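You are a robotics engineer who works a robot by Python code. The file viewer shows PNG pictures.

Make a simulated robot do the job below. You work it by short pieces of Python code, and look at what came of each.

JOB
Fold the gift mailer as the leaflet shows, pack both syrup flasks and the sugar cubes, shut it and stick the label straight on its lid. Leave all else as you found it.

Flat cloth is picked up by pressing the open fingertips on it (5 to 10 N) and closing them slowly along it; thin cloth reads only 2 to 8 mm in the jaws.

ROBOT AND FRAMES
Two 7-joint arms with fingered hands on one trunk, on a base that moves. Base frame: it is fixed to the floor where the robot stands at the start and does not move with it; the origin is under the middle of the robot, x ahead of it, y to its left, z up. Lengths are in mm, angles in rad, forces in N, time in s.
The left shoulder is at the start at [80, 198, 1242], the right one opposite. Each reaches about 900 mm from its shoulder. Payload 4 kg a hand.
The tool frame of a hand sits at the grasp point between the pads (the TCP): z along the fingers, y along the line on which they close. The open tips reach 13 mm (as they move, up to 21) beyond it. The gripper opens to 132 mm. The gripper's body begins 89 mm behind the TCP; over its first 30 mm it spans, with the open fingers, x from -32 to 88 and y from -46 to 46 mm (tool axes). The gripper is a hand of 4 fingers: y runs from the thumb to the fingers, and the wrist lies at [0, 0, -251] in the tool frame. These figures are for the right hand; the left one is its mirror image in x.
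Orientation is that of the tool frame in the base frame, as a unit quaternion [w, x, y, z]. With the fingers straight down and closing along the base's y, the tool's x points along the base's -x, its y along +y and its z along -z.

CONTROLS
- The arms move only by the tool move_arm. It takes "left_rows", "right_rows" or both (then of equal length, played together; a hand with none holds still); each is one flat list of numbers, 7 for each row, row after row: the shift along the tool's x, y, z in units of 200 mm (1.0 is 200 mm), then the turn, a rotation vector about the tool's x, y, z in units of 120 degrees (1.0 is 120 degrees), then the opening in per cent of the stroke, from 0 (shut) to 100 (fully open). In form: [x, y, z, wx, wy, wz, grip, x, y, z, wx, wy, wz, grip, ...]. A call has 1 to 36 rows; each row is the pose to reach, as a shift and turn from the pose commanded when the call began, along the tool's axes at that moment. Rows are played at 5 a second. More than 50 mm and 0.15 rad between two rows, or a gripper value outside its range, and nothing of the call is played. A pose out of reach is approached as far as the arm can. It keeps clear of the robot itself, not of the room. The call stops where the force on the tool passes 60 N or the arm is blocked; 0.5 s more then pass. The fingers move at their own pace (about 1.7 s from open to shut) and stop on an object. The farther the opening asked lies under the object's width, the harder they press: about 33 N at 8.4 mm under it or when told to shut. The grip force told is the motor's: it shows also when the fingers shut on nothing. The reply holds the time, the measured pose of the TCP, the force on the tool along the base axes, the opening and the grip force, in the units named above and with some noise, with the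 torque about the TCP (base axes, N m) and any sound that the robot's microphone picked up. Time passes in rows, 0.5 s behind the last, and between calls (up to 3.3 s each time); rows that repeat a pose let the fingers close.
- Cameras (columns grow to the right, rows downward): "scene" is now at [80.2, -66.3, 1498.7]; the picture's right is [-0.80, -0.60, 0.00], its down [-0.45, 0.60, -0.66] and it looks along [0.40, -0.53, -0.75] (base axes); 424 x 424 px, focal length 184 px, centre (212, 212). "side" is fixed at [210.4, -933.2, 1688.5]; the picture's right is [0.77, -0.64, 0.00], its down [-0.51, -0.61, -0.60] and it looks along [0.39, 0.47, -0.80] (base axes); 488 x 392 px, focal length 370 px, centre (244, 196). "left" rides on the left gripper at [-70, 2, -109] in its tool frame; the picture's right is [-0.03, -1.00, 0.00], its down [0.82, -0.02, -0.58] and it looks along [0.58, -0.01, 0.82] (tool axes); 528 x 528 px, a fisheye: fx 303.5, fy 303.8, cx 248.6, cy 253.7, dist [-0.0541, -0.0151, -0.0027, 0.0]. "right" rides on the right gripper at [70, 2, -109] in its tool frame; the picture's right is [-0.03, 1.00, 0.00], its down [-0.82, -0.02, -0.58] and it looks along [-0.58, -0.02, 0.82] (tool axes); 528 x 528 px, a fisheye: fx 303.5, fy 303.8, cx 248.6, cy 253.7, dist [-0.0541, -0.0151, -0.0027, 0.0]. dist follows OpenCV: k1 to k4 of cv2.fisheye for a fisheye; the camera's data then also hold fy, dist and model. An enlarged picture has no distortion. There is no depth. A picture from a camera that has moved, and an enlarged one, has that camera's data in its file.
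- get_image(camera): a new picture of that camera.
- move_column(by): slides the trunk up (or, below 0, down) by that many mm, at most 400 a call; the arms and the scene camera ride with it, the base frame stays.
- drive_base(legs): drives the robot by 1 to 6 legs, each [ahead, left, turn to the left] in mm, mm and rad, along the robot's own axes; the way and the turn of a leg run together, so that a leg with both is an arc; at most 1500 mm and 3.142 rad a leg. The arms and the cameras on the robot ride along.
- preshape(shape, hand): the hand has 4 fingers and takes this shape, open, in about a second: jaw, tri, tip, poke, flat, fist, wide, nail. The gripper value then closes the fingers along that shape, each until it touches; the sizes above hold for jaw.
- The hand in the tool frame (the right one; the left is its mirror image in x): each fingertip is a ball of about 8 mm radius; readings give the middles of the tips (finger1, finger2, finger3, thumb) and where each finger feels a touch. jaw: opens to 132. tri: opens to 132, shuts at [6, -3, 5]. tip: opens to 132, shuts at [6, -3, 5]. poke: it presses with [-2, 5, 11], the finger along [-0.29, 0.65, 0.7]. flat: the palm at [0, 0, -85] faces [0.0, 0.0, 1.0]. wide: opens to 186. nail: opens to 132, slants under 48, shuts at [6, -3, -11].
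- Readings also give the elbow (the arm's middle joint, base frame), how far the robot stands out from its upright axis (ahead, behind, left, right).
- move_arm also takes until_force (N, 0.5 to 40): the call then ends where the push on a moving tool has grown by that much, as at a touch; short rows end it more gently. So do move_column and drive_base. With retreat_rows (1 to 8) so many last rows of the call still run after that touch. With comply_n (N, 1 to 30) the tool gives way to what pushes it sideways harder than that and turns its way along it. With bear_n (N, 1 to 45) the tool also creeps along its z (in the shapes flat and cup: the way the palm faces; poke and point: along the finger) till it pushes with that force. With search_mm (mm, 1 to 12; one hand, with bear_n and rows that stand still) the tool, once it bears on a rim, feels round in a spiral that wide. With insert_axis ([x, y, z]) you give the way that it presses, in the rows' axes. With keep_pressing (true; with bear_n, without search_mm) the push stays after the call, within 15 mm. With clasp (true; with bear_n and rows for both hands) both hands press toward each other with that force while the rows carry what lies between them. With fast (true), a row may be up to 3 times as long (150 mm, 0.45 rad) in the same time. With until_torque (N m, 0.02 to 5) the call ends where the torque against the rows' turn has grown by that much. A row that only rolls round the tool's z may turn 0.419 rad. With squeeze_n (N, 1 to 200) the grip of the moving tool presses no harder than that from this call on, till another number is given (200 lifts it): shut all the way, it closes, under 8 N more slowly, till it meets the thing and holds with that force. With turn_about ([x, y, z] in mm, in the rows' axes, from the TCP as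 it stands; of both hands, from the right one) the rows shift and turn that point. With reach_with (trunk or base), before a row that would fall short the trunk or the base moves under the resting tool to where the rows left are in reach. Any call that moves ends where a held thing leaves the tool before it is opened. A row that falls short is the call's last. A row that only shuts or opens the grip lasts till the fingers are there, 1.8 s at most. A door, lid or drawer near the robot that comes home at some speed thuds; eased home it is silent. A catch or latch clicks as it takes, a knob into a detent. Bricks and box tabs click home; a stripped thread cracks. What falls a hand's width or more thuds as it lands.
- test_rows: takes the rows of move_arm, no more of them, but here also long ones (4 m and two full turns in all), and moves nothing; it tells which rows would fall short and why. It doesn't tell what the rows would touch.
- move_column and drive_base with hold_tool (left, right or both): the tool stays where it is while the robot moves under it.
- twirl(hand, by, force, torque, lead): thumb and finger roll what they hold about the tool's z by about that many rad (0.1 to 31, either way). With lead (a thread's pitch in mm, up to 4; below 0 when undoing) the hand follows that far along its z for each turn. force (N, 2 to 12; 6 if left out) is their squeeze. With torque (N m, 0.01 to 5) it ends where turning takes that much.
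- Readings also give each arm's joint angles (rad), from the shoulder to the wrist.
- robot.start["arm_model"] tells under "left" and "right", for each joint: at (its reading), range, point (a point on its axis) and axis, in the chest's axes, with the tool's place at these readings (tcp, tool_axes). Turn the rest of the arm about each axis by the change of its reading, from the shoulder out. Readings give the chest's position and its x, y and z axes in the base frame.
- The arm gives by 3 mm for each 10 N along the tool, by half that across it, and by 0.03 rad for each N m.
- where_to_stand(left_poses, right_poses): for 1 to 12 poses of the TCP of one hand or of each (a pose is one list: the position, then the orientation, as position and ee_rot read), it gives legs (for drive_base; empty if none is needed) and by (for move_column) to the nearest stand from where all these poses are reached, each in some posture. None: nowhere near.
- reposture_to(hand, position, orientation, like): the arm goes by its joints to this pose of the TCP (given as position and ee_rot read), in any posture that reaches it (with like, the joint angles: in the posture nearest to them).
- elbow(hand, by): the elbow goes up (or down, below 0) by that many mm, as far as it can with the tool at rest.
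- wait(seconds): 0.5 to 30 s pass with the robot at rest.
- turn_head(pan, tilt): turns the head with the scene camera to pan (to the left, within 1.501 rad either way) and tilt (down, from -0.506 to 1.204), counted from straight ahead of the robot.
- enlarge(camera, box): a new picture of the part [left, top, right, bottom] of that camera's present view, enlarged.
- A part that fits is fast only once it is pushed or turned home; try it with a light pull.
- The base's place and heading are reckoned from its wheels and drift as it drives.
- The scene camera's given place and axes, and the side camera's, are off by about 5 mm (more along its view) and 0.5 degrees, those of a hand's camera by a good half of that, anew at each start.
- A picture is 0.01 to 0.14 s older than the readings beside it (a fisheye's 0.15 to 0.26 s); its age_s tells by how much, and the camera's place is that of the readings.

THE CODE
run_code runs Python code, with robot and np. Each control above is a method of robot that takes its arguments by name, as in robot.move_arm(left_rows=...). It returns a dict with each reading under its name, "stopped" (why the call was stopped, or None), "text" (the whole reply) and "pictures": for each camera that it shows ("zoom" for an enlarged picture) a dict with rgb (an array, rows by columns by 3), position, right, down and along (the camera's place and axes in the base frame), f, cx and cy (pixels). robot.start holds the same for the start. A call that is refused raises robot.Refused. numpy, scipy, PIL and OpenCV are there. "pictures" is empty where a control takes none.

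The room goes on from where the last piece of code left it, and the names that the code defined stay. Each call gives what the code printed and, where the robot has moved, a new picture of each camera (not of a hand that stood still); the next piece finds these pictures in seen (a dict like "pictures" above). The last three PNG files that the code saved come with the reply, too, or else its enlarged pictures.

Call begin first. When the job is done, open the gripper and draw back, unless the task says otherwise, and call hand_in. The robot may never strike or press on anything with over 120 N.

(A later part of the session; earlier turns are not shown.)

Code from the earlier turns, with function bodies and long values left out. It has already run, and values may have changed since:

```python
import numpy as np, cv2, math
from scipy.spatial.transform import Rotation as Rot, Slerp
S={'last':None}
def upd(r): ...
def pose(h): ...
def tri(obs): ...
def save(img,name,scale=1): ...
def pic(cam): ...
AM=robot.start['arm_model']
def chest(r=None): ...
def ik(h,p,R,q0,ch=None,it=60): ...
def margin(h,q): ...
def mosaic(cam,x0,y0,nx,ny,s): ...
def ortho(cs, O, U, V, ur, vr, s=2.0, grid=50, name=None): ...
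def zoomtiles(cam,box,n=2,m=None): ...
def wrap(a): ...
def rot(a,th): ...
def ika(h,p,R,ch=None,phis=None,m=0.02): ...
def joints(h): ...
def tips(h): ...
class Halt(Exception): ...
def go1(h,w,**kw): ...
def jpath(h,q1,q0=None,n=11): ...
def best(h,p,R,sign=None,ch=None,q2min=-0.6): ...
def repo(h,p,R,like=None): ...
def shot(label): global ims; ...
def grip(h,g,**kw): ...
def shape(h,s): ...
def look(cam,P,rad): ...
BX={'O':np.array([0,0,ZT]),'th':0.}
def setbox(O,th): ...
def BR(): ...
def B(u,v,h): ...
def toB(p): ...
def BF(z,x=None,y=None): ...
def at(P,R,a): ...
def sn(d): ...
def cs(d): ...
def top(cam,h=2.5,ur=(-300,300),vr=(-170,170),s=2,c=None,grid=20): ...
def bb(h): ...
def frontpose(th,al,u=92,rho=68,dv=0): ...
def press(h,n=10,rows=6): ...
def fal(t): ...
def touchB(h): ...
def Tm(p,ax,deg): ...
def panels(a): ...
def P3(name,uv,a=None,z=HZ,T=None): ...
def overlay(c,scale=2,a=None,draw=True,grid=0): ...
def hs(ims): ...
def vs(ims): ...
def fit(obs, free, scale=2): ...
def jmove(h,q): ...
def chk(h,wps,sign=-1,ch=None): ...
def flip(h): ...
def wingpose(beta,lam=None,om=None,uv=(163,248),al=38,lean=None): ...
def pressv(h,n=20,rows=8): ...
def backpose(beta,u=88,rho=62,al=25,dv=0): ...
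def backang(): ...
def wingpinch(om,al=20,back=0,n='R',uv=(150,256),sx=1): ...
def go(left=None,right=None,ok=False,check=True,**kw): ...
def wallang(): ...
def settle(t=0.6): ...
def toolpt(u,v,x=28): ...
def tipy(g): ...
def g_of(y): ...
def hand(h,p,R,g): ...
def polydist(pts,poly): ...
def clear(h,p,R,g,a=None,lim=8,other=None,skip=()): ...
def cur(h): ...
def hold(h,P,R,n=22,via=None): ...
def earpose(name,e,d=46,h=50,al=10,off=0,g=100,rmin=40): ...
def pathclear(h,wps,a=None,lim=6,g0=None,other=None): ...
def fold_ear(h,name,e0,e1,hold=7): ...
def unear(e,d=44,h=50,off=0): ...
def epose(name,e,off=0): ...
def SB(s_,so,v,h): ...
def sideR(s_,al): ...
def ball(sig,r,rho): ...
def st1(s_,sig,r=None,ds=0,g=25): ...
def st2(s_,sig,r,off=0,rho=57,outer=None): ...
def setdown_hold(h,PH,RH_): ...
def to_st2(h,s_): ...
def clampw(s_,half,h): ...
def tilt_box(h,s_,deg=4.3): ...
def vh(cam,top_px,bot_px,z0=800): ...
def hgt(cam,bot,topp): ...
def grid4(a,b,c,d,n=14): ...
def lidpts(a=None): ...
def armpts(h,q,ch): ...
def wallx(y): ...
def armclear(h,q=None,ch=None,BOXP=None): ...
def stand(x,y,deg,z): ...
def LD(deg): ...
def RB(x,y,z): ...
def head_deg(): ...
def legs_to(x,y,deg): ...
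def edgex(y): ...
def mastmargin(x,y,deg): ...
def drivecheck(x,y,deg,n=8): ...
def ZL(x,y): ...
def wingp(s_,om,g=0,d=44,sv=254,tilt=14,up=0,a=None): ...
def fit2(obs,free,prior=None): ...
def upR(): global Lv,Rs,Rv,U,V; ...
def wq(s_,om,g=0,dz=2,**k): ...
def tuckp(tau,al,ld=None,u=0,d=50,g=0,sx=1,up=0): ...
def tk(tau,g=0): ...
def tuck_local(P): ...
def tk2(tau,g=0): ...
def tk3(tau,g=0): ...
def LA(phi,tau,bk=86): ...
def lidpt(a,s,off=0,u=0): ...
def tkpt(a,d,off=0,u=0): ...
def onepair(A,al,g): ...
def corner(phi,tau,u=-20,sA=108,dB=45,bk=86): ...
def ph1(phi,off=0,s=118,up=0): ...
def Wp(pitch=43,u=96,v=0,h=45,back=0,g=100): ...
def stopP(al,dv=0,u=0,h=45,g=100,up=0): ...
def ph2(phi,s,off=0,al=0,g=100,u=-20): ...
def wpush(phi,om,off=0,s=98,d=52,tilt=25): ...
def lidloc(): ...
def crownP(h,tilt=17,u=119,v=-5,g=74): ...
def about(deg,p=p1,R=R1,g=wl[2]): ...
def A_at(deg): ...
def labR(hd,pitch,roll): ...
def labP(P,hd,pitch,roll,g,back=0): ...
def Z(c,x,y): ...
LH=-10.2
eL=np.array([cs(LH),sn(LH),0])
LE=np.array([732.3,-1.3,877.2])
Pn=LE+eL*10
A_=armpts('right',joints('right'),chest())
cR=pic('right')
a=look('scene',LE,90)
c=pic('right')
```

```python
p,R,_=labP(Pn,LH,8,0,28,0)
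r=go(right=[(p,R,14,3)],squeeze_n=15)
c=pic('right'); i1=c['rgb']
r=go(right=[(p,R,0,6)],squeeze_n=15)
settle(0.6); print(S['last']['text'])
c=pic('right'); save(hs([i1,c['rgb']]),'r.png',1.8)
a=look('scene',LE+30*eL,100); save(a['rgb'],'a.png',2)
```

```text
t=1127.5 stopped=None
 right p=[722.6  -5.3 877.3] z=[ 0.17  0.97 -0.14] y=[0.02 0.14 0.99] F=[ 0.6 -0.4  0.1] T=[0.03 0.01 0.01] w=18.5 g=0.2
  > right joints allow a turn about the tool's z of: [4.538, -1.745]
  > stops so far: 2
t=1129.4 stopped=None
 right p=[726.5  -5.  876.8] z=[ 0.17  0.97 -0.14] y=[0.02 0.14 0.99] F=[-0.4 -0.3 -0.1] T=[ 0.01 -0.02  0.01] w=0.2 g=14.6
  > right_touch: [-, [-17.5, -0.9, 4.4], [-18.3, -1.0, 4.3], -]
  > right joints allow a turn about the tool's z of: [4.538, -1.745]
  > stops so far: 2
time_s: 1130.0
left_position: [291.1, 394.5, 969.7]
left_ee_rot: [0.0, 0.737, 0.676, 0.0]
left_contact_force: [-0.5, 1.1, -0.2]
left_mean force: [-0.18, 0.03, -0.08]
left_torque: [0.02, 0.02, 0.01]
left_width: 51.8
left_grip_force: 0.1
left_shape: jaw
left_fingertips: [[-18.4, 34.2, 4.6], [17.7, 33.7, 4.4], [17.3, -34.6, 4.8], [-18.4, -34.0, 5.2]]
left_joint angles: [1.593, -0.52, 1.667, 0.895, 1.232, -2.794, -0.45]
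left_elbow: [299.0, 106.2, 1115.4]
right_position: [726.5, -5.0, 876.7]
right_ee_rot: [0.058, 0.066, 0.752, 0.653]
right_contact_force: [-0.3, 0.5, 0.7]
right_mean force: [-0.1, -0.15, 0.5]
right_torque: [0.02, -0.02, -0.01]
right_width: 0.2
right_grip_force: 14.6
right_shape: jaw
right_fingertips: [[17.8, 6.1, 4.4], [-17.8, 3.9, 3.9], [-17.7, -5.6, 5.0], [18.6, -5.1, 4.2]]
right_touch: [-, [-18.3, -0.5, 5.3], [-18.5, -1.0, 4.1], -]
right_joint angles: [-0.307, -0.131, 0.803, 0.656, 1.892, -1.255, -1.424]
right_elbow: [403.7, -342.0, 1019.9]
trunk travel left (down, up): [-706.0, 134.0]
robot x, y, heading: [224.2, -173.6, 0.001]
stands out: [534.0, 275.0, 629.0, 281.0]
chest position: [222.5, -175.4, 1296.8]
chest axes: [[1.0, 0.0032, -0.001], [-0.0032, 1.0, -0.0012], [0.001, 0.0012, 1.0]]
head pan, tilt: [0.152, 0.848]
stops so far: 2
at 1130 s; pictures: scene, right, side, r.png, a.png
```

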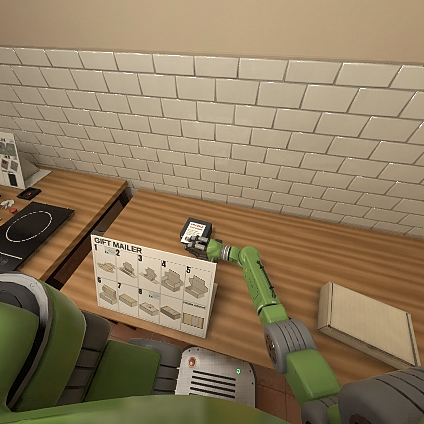

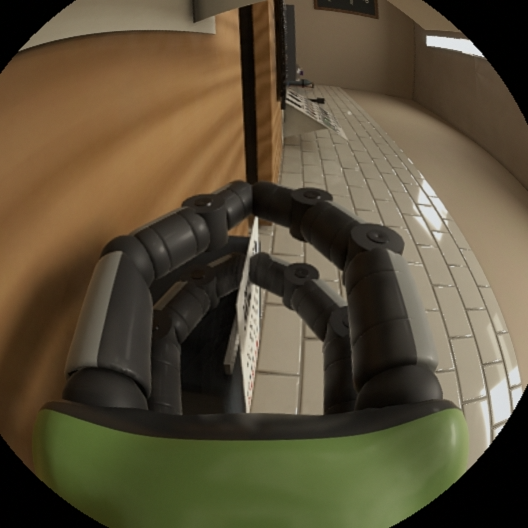

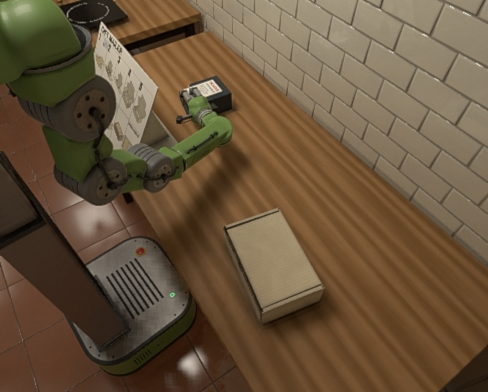

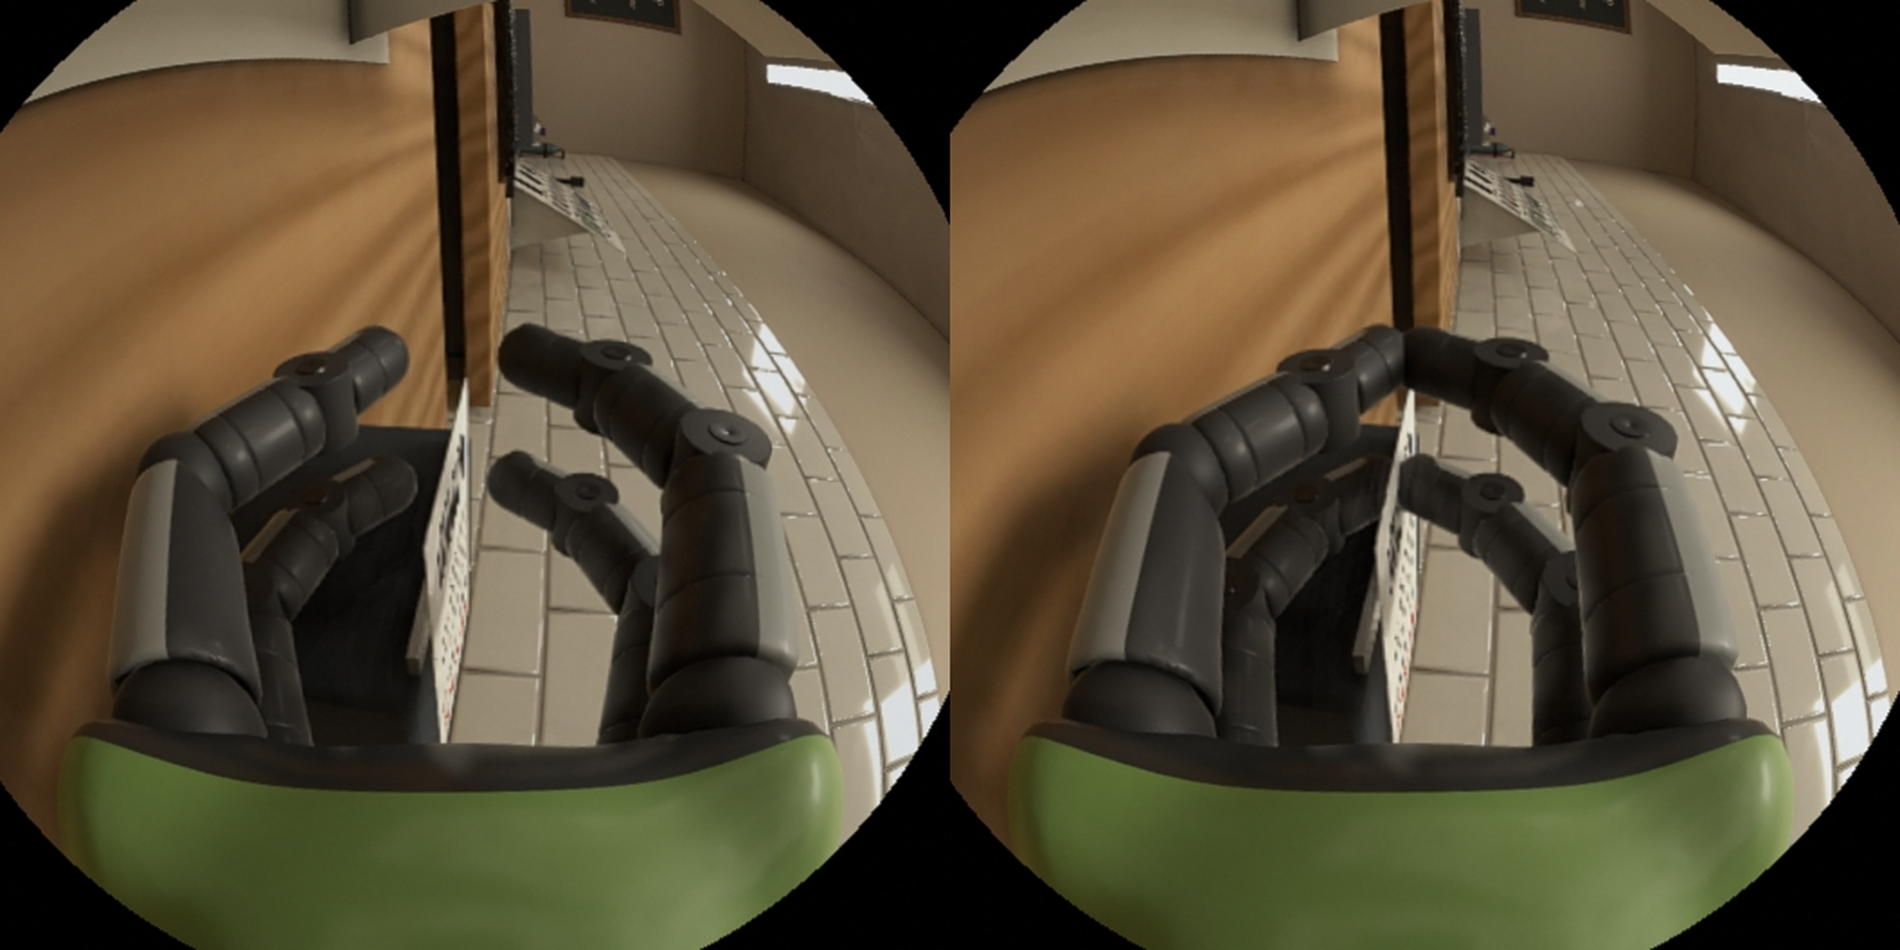

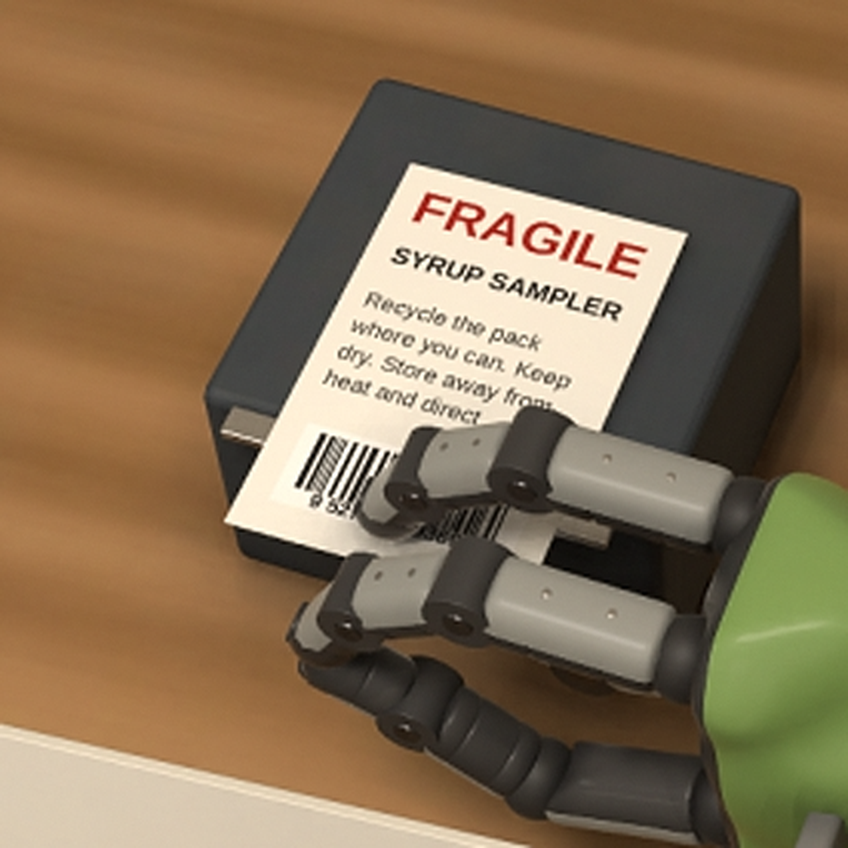

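```python
import inspect
p,R=pose('right'); Pin0=p-R[:,0]*18+R[:,2]*5; print(Pin0)
def pinch():
    p,R=pose('right'); return p-R[:,0]*18+R[:,2]*4.5
wps=[]
for k in range(1,6):
    f=k/5
    P=Pin0+eL*1.0*f+np.array([0,0,14*f])
    p,R,g=labP(P,LH,8-3*f,8*f,0); wps.append((p,R,0,2))
r=go(right=wps,until_force=5)
settle(0.6); print(S['last']['right_mean force'] if 'right_mean force' in S['last'] else [k for k in S['last']], pinch())
c=pic('right'); save(c['rgb'],'r.png',1.8)
a=look('scene',LE+40*eL,100); b=look('side',LE+40*eL,100); save(hs([a['rgb'],b['rgb']]),'a.png',2)
```

```text
[745.09  -3.28 876.02]
t=1132.4 stopped=None
 right p=[726.4  -5.6 894.4] z=[ 0.18  0.98 -0.09] y=[0.16 0.06 0.99] F=[-0.2 -0.7 -0.6] T=[ 0.03  0.   -0.01] w=0.2 g=15.1
  > right_touch: [-, [-17.8, -0.5, 5.7], [-17.5, -1.2, 4.2], -]
  > right joints allow a turn about the tool's z of: [4.538, -1.745]
  > stops so far: 2
[0.23, 0.02, 0.21] [744.48  -4.57 891.2 ]
at 1133 s; pictures: scene, right, side, r.png, a.png
```

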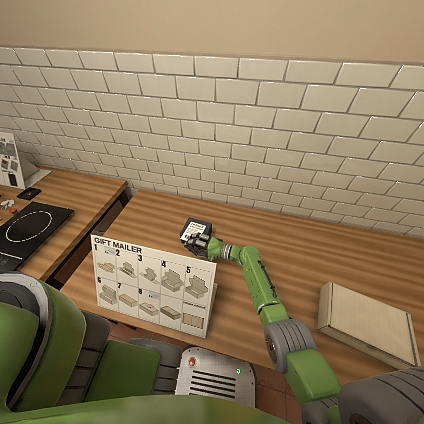

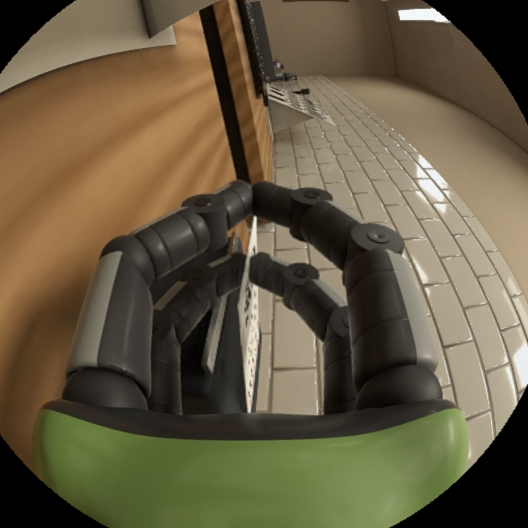

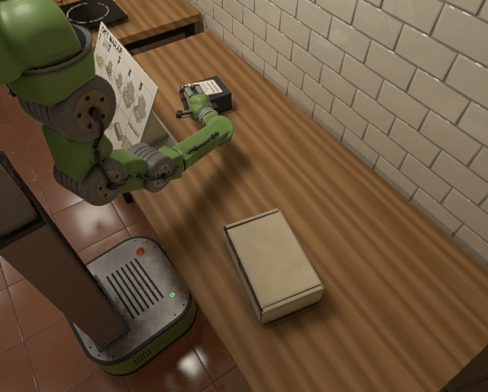

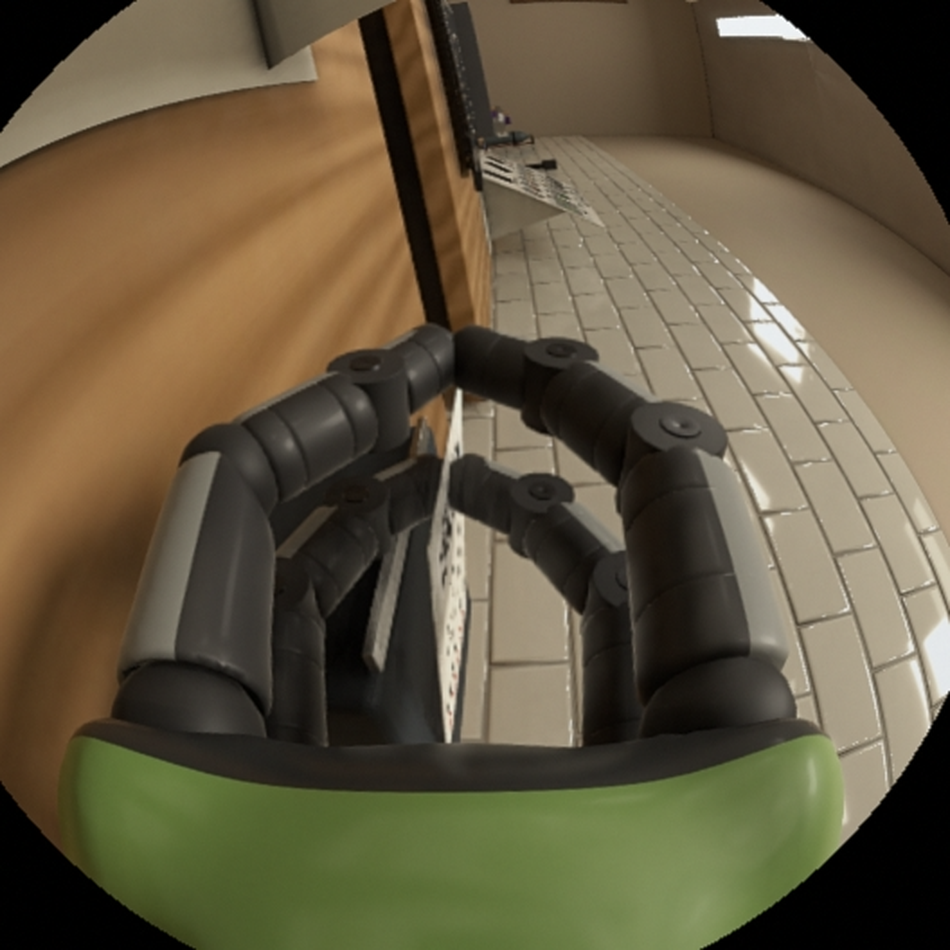

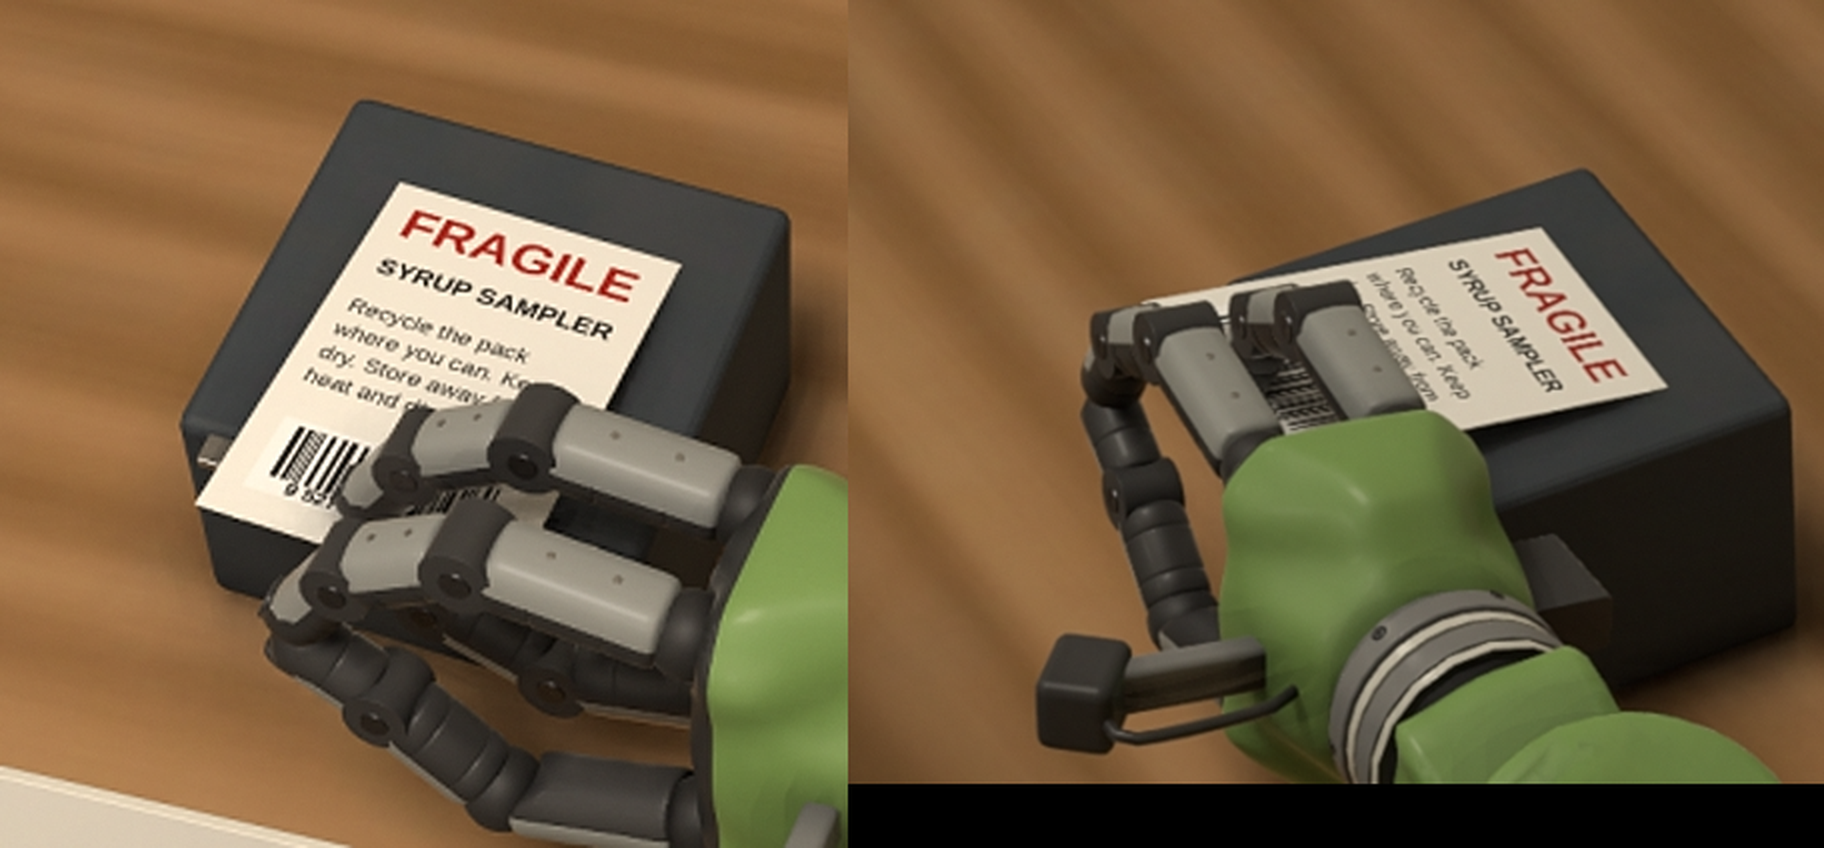

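```python
P0=pinch()
wps=[]
for k in range(1,7):
    f=k/6
    P=P0+np.array([0,0,36*f])
    p,R,g=labP(P,LH,5,8,0); wps.append((p,R,0,2))
r=go(right=wps,until_force=5)
settle(0.6); print(S['last']['right_mean force'], pinch())
c=pic('right'); save(c['rgb'],'r.png',1.8)
a=look('scene',LE+40*eL+[0,0,30],110); b=look('side',LE+40*eL+[0,0,30],110); save(hs([a['rgb'],b['rgb']]),'a.png',2)
```

```text
t=1135.8 stopped=None
 right p=[725.8  -5.5 929.9] z=[ 0.18  0.98 -0.09] y=[0.16 0.06 0.99] F=[ 0.6 -0.5  0.3] T=[ 0.02 -0.01 -0.01] w=0.2 g=15.1
  > right_touch: [-, [-17.9, -1.1, 4.1], [-18.6, -1.2, 4.3], -]
  > right joints allow a turn about the tool's z of: [4.363, -1.92]
  > stops so far: 2
[0.14, -0.12, -0.21] [743.98  -4.57 926.5 ]
at 1136 s; pictures: scene, right, side, r.png, a.png
```

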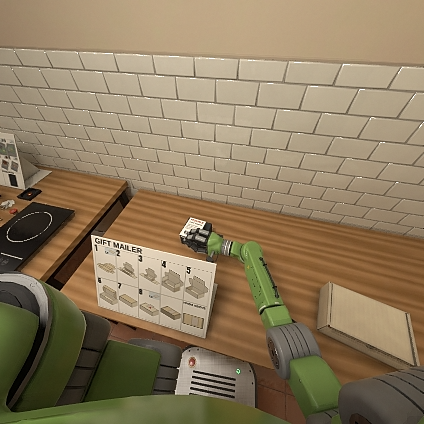

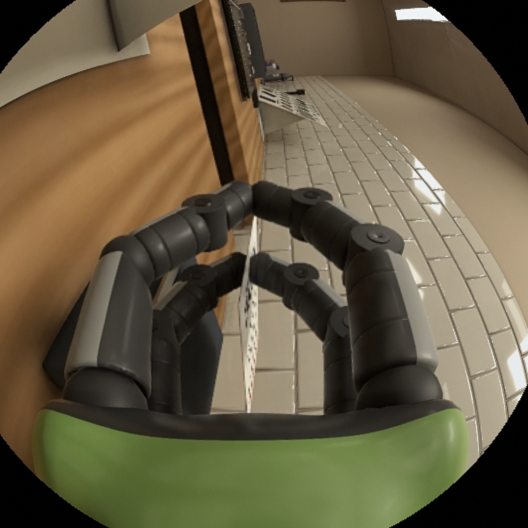

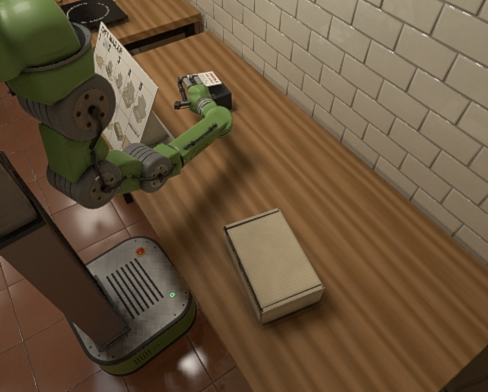

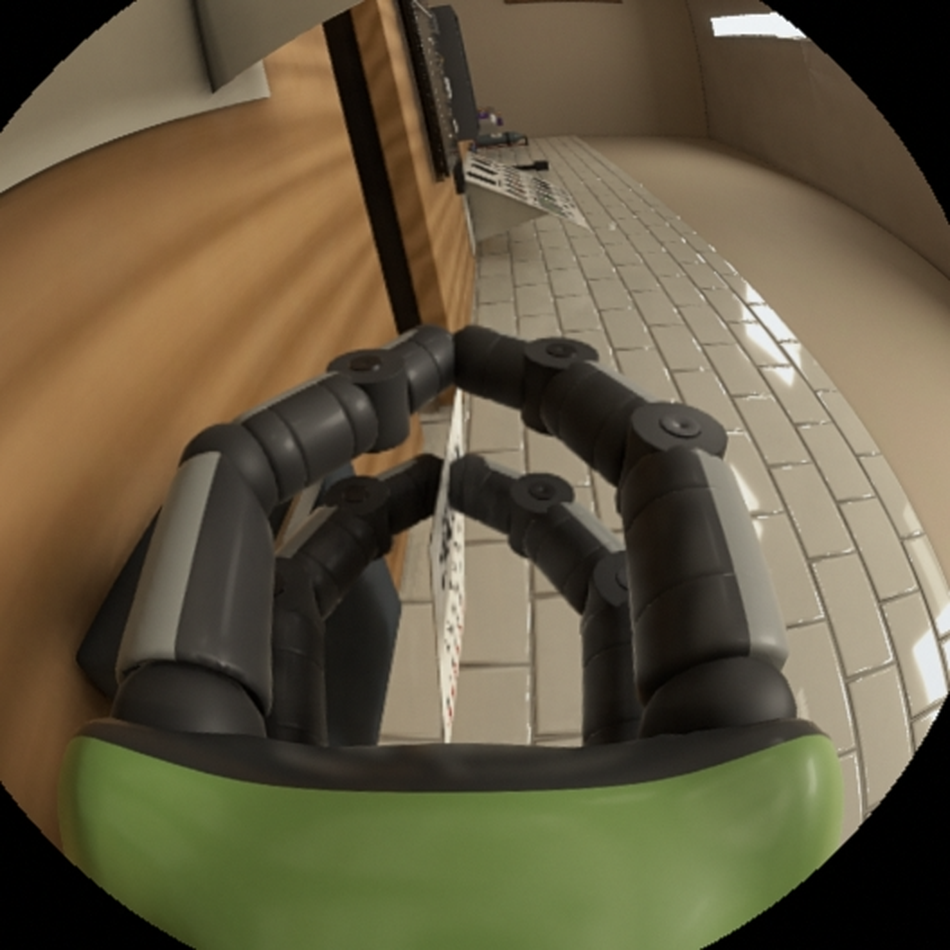

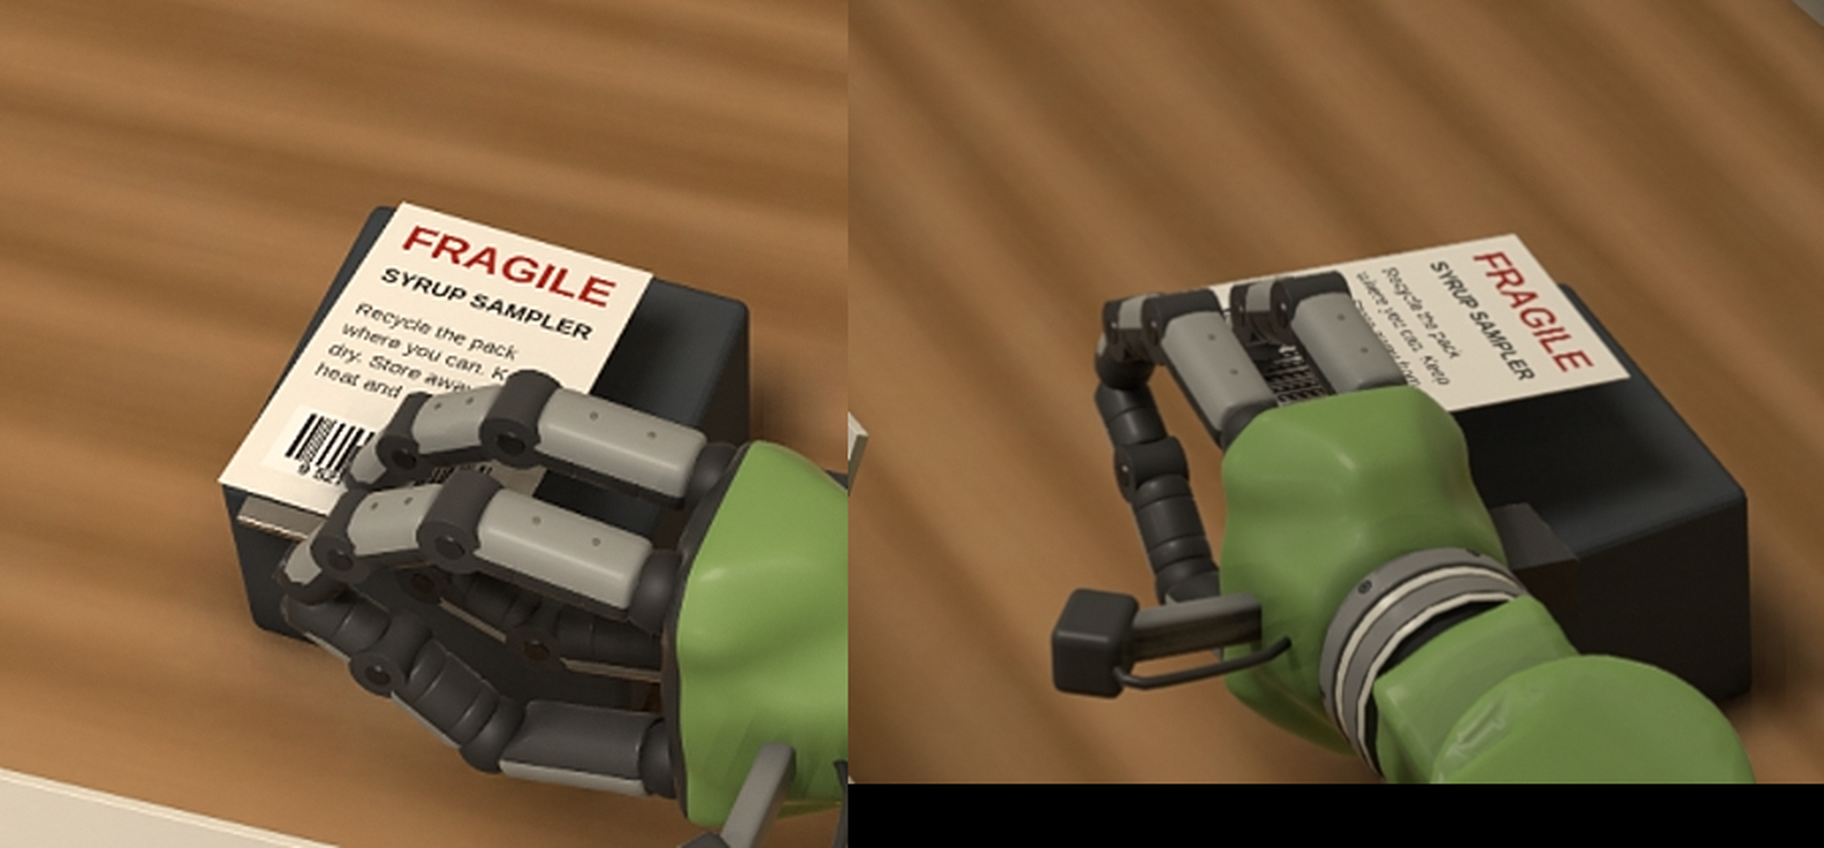

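```python
thB=BX['th']; upR()
def placeP(u,v,h,pitch,roll=0,g=0): return labP(B(u,v,h),thB,pitch,roll,g)
print(best('right',*placeP(20,-43,102,35)[:2],sign=-1,ch=stand(-17,-459,-18,1335)))
print(joints('right'),joints('left'))
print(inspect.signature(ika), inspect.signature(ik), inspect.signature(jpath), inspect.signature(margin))
```

```text
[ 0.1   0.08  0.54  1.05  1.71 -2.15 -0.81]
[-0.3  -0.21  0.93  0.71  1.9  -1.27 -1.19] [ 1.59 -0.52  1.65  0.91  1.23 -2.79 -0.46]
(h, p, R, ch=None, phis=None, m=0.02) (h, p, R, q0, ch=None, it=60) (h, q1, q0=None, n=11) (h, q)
at 1136 s; pictures: none, as the robot has not moved
```

```python
def mar(h,q):
    rg=np.array(AM[h]['range']); return np.minimum(q-rg[:,0],rg[:,1]-q)
for (x,y,deg,z) in [(-17,-459,-18,1335),(20,-470,-18,1335),(40,-490,-16.4,1335),(40,-490,-16.4,1300),(20,-520,-16.4,1335),(20,-440,-16.4,1335)]:
    ch=stand(x,y,deg,z); print((x,y,deg,z),'mast',int(mastmargin(x,y,deg)))
    for nm,h,(p,R) in [('R35','right',placeP(20,-43,102,35)[:2]),('R35hi','right',placeP(20,-43,170,35)[:2]),('Rout','right',placeP(90,-90,140,35)[:2]),('R0','right',placeP(20,-43,200,0)[:2]),('L','left',(B(-32,10,92),LD(thB))),('Lhi','left',(B(-32,10,190),LD(thB)))]:
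        q=best(h,p,R,sign=-1,ch=ch)
        if q is None: print('  ',nm,None); continue
        print('  ',nm,np.round(q,2),np.round(mar(h,q).min(),2), armclear(h,q,ch)['leaf'])
```

```text
(-17, -459, -18, 1335) mast 403
   R35 [ 0.1   0.08  0.54  1.05  1.71 -2.15 -0.81] 0.71 (555, 6)
   R35hi [ 0.1   0.1   0.56  1.23  1.88 -2.35 -0.51] 0.52 (558, 6)
   Rout [ 0.28 -0.17  0.91  1.01  1.95 -2.48 -0.63] 0.38 (620, 6)
   R0 [ 0.2   0.2   0.34  0.99  2.37 -2.26 -0.8 ] 0.49 (577, 6)
   L [-0.33  0.43  0.59  0.72  0.76 -2.17 -0.45] 0.69 (318, 2)
   Lhi [-0.33  0.4   0.96  0.52  0.92 -2.41 -0.29] 0.45 (335, 2)
(20, -470, -18, 1335) mast 365
   R35 [ 0.11 -0.01  0.45  1.3   1.77 -2.23 -0.71] 0.63 (555, 6)
   R35hi [ 0.11 -0.13  0.78  1.24  1.89 -2.36 -0.5 ] 0.5 (558, 6)
   Rout [ 0.31 -0.36  1.03  1.07  1.99 -2.54 -0.61] 0.33 (620, 6)
   R0 [ 0.22 -0.04  0.62  0.96  2.4  -2.29 -0.77] 0.47 (577, 6)
   L [-0.36  0.24  0.71  0.86  0.83 -2.29 -0.35] 0.58 (304, 2)
   Lhi [-0.36  0.21  1.09  0.66  1.03 -2.55 -0.16] 0.31 (321, 2)
(40, -490, -16.4, 1335) mast 347
   R35 [ 0.12 -0.18  0.6   1.33  1.76 -2.2  -0.71] 0.66 (555, 6)
   R35hi [ 0.12 -0.16  0.62  1.49  1.93 -2.4  -0.4 ] 0.46 (558, 6)
   Rout [ 0.34 -0.4   0.88  1.34  2.09 -2.62 -0.47] 0.24 (620, 6)
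   R0 [ 0.24 -0.09  0.46  1.23  2.4  -2.27 -0.71] 0.46 (577, 6)
   L [-0.38  0.19  0.64  1.06  0.92 -2.41 -0.27] 0.45 (300, 2)
   Lhi [-0.38  0.08  1.24  0.64  1.03 -2.55 -0.17] 0.31 (323, 2)
(40, -490, -16.4, 1300) mast 347
   R35 [ 0.12 -0.25  0.77  1.3   1.81 -2.27 -0.61] 0.59 (555, 6)
   R35hi [ 0.12 -0.2   0.79  1.44  2.01 -2.47 -0.29] 0.39 (557, 6)
   Rout [ 0.34 -0.56  1.22  1.15  2.09 -2.62 -0.47] 0.24 (620, 6)
   R0 [ 0.24 -0.19  0.67  1.19  2.42 -2.27 -0.64] 0.44 (577, 6)
   L [-0.38  0.09  0.98  0.82  0.92 -2.41 -0.27] 0.45 (300, 2)
   Lhi [-0.38  0.09  1.43  0.44  1.03 -2.55 -0.17] 0.23 (322, 2)
(20, -520, -16.4, 1335) mast 364
   R35 [ 0.03 -0.14  0.57  1.32  1.68 -2.09 -0.73] 0.77 (555, 6)
   R35hi [ 0.03 -0.11  0.59  1.48  1.82 -2.27 -0.44] 0.59 (558, 6)
   Rout [ 0.23 -0.26  0.6   1.55  2.02 -2.51 -0.44] 0.35 (620, 6)
   R0 [ 0.15 -0.07  0.45  1.23  2.31 -2.12 -0.8 ] 0.56 (577, 6)
   L [-0.3   0.18  0.65  1.05  0.92 -2.41 -0.35] 0.45 (322, 2)
   Lhi [-0.3   0.07  1.25  0.64  1.03 -2.55 -0.24] 0.31 (344, 2)
(20, -440, -16.4, 1335) mast 372
   R35 [ 0.21  0.04  0.4   1.3   1.84 -2.33 -0.68] 0.53 (555, 6)
   R35hi [ 0.21 -0.08  0.74  1.23  1.98 -2.47 -0.46] 0.39 (558, 6)
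   Rout [ 0.41 -0.37  1.19  0.85  2.   -2.58 -0.68] 0.29 (620, 6)
   R0 [ 0.32  0.03  0.55  0.96  2.48 -2.41 -0.69] 0.38 (577, 6)
   L [-0.43  0.43  0.45  0.93  0.83 -2.29 -0.31] 0.58 (291, 2)
   Lhi [-0.43  0.37  0.88  0.7   1.03 -2.55 -0.11] 0.31 (308, 2)
at 1136 s; pictures: none, as the robot has not moved
```

```python
P0=pinch()
w=[labP(P0+[0,-10,45],LH,5,4,0), labP(np.array([744,-190,1005.]),-2,12,0,0)]
r=go(right=w,step=14)
settle(0.6); print(S['last']['right_touch'],pinch(),joints('right'),armclear('right'))
c=pic('right'); save(c['rgb'],'r.png',1.5)
a=look('scene',pinch()+[45,0,0],110); b=look('side',pinch()+[45,0,0],110); save(hs([a['rgb'],b['rgb']]),'a.png',2)
drivecheck(0,-475,-17)
```

```text
t=1140.4 stopped=None
 right p=[ 726.8 -194.6 1006.3] z=[ 0.04  0.98 -0.21] y=[0.01 0.21 0.98] F=[-0.5 -0.7 -0.3] T=[-0.04 -0.01 -0.01] w=0.2 g=15.4
  > right_touch: [-, [-17.7, -1.4, 3.6], [-18.1, -1.6, 4.3], -]
  > right joints allow a turn about the tool's z of: [4.014, -2.443]
  > stops so far: 2
[None, [-17.8, -1.8, 4.7], [-17.5, -0.6, 3.5], None] [ 744.75 -190.56 1005.39] [ 0.16 -0.25  1.16  0.76  2.1  -2.12 -0.78] {'leaf': (151, 7), 'box': (115, 3), 'wall': (272, 4), 'rwall': 648}
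0.0 mast 209 L (201, 2) (478, 1) 704 R 151 (116, 3) 648
0.12 mast 238 L (213, 2) (455, 1) 724 R 193 (94, 3) 592
0.25 mast 268 L (224, 2) (435, 1) 742 R 233 (94, 3) 537
0.38 mast 293 L (236, 2) (419, 1) 759 R 280 (102, 3) 482
0.5 mast 312 L (245, 6) (406, 1) 776 R 332 (94, 6) 428
0.62 mast 331 L (248, 6) (398, 1) 791 R 388 (95, 6) 374
0.75 mast 349 L (251, 6) (395, 1) 794 R 445 (95, 6) 320
0.88 mast 368 L (253, 6) (397, 1) 797 R 502 (96, 6) 268
1.0 mast 387 L (256, 6) (403, 2) 800 R 561 (93, 6) 215
at 1141 s; pictures: scene, right, side, r.png, a.png
```

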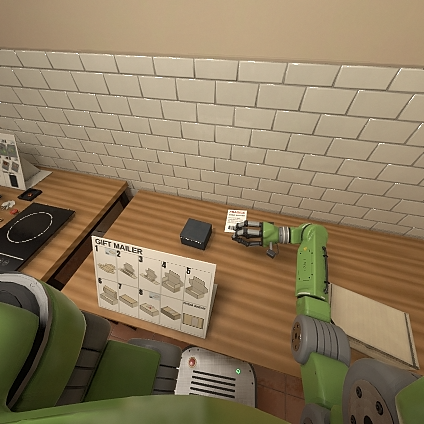

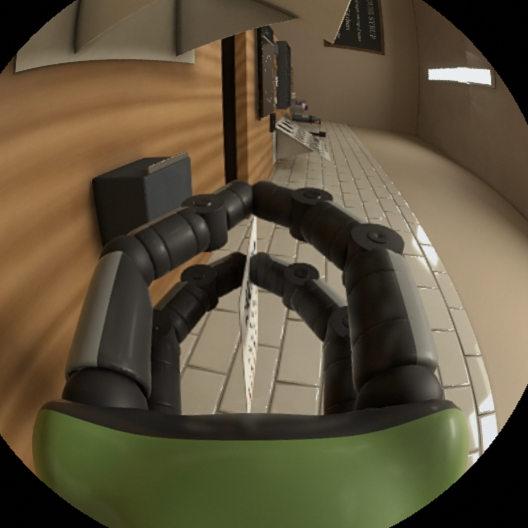

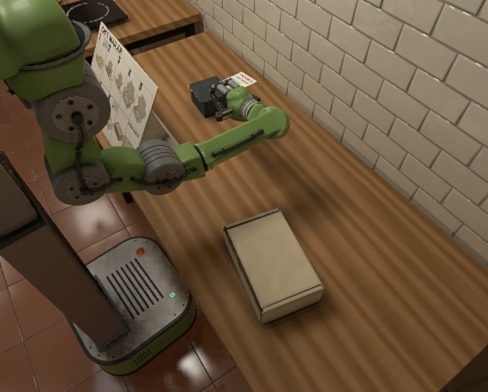

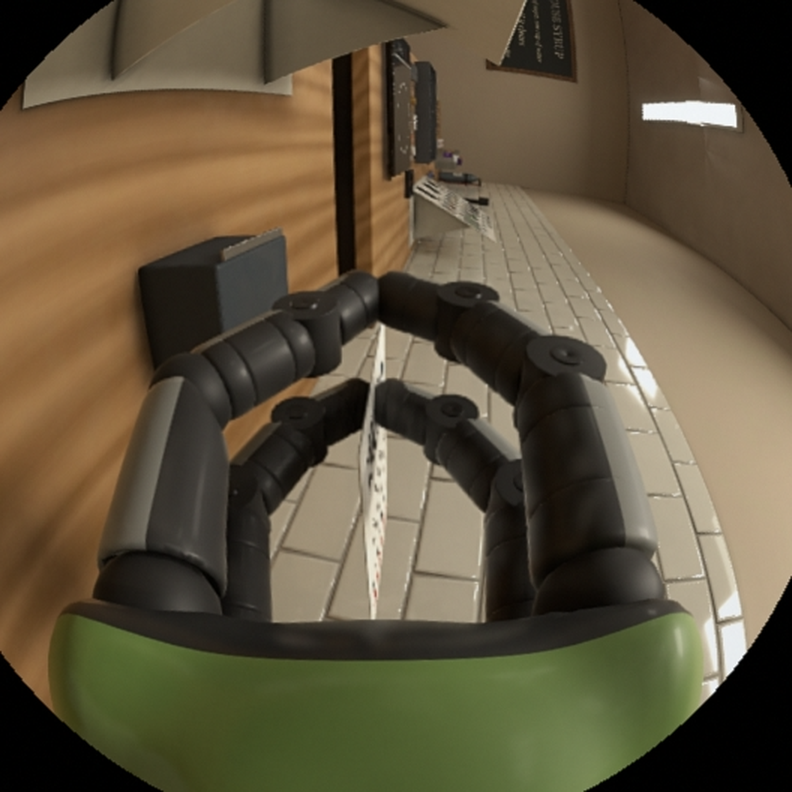

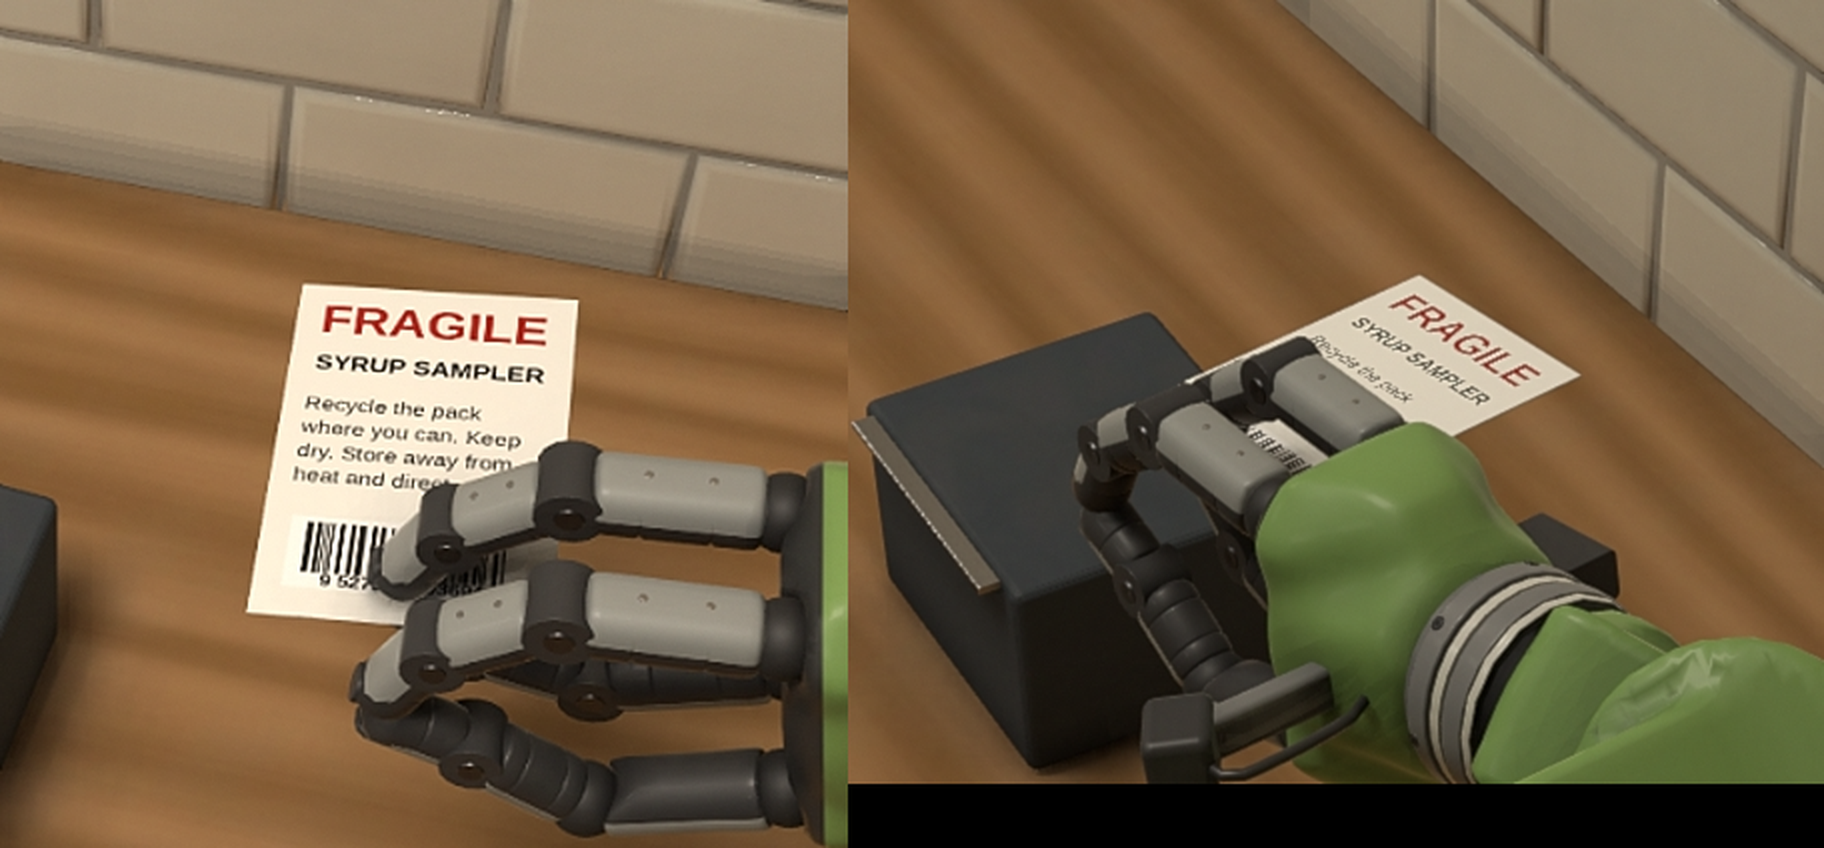

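```python
drivecheck(0,-475,0,6)
r=upd(robot.move_column(by=1335-chest()[0][2])); print(r['stopped'],chest()[0])
a_,l_,t_=legs_to(0,-475,-17); print(a_,l_,t_)
r=upd(robot.drive_base(legs=[[float(a_),float(l_),0.0],[0,0,float(t_)]])); print(r['stopped'],r['robot x, y, heading'],r['right_touch'])
r=upd(robot.turn_head(pan=0.0,tilt=0.95))
print(pinch(),toB(pinch()))
```

```text
0.0 mast 209 L (201, 2) (478, 1) 704 R 151 (116, 3) 648
0.17 mast 241 L (229, 2) (453, 1) 736 R 185 (94, 3) 598
0.33 mast 273 L (257, 2) (435, 1) 768 R 219 (94, 3) 548
0.5 mast 305 L (285, 2) (424, 1) 800 R 262 (102, 3) 498
0.67 mast 338 L (312, 2) (420, 1) 832 R 310 (96, 6) 448
0.83 mast 370 L (343, 2) (424, 1) 864 R 362 (95, 6) 398
1.0 mast 402 L (379, 2) (435, 1) 897 R 414 (96, 6) 348
None [ 222.3 -174.3 1334.7]
-224.5011878497927 -301.07564938737926 -0.29770597283903605
None [2.0, -473.3, -0.311] [None, [-17.9, -1.0, 3.9], [-18.4, -0.7, 3.2], None]
[ 497.32 -646.21 1036.46] [ 10.01 -32.34 236.46]
at 1149 s; pictures: scene, right, left, side
```

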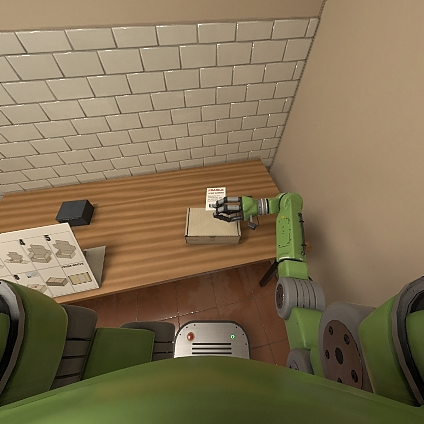

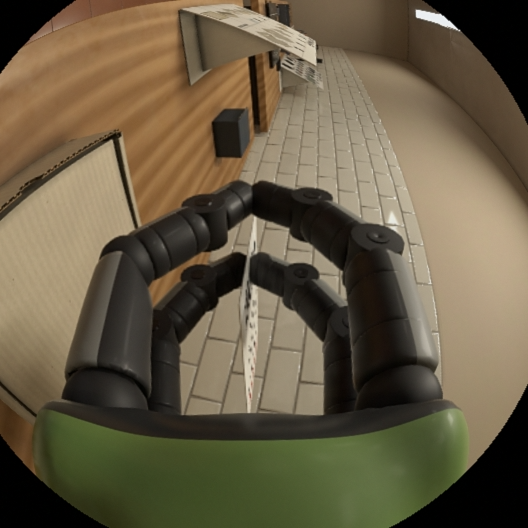

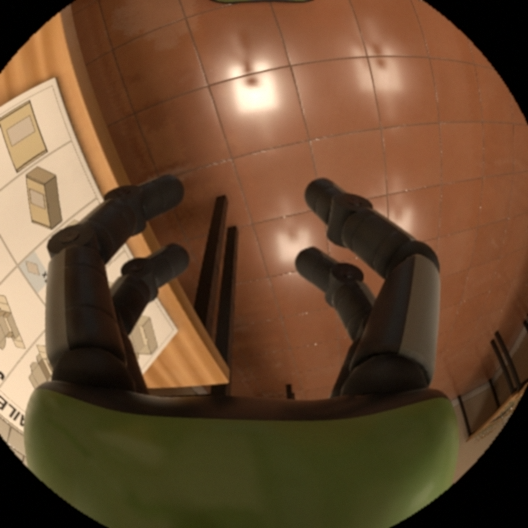

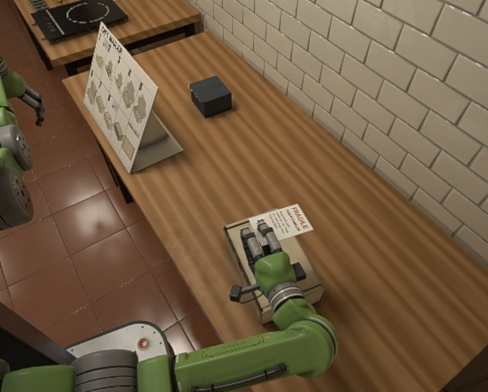

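```python
hd=head_deg(); print(hd,pose('left'))
upR()
WL=[(RB(230,500,1005),LD(hd+65),30),(RB(390,350,1005),LD(hd+35),30),(B(-170,-10,205),LD(thB),30)]
p0,R0=pose('left'); q=joints('left')
for (p1,R1,g) in WL:
    sl=Slerp([0,1],Rot.from_matrix([R0,R1]))
    for s in (0.25,0.5,0.75,1):
        p=p0+(p1-p0)*s; R=sl(s).as_matrix()
        q=best('left',p,R,sign=-1)
        print(np.round(p),None if q is None else (np.round(q,2),armclear('left',q)['leaf']))
    p0,R0=p1,R1
```

```text
-17.6558322315057 (array([246. ,  48.7, 999.3]), array([[ 0.39,  0.92, -0.  ],
       [ 0.92, -0.39,  0.  ],
       [ 0.  , -0.  , -1.  ]]))
[ 278.   20. 1001.] None
[ 311.   -9. 1002.] None
[ 343.  -38. 1004.] None
[ 376.  -67. 1005.] None
[ 402. -115. 1005.] None
[ 429. -163. 1005.] None
[ 456. -211. 1005.] None
[ 482. -258. 1005.] None
[ 504. -314. 1005.] None
[ 526. -369. 1005.] (array([ 0.15, -0.42,  1.63,  0.81,  1.17, -2.73, -0.23]), (187, 6))
[ 548. -425. 1005.] (array([ 0.03, -0.22,  1.5 ,  0.75,  1.17, -2.73, -0.26]), (238, 6))
[ 570. -480. 1005.] (array([-0.07, -0.03,  1.45,  0.54,  1.02, -2.55, -0.45]), (272, 3))
at 1149 s; pictures: none, as the robot has not moved
```

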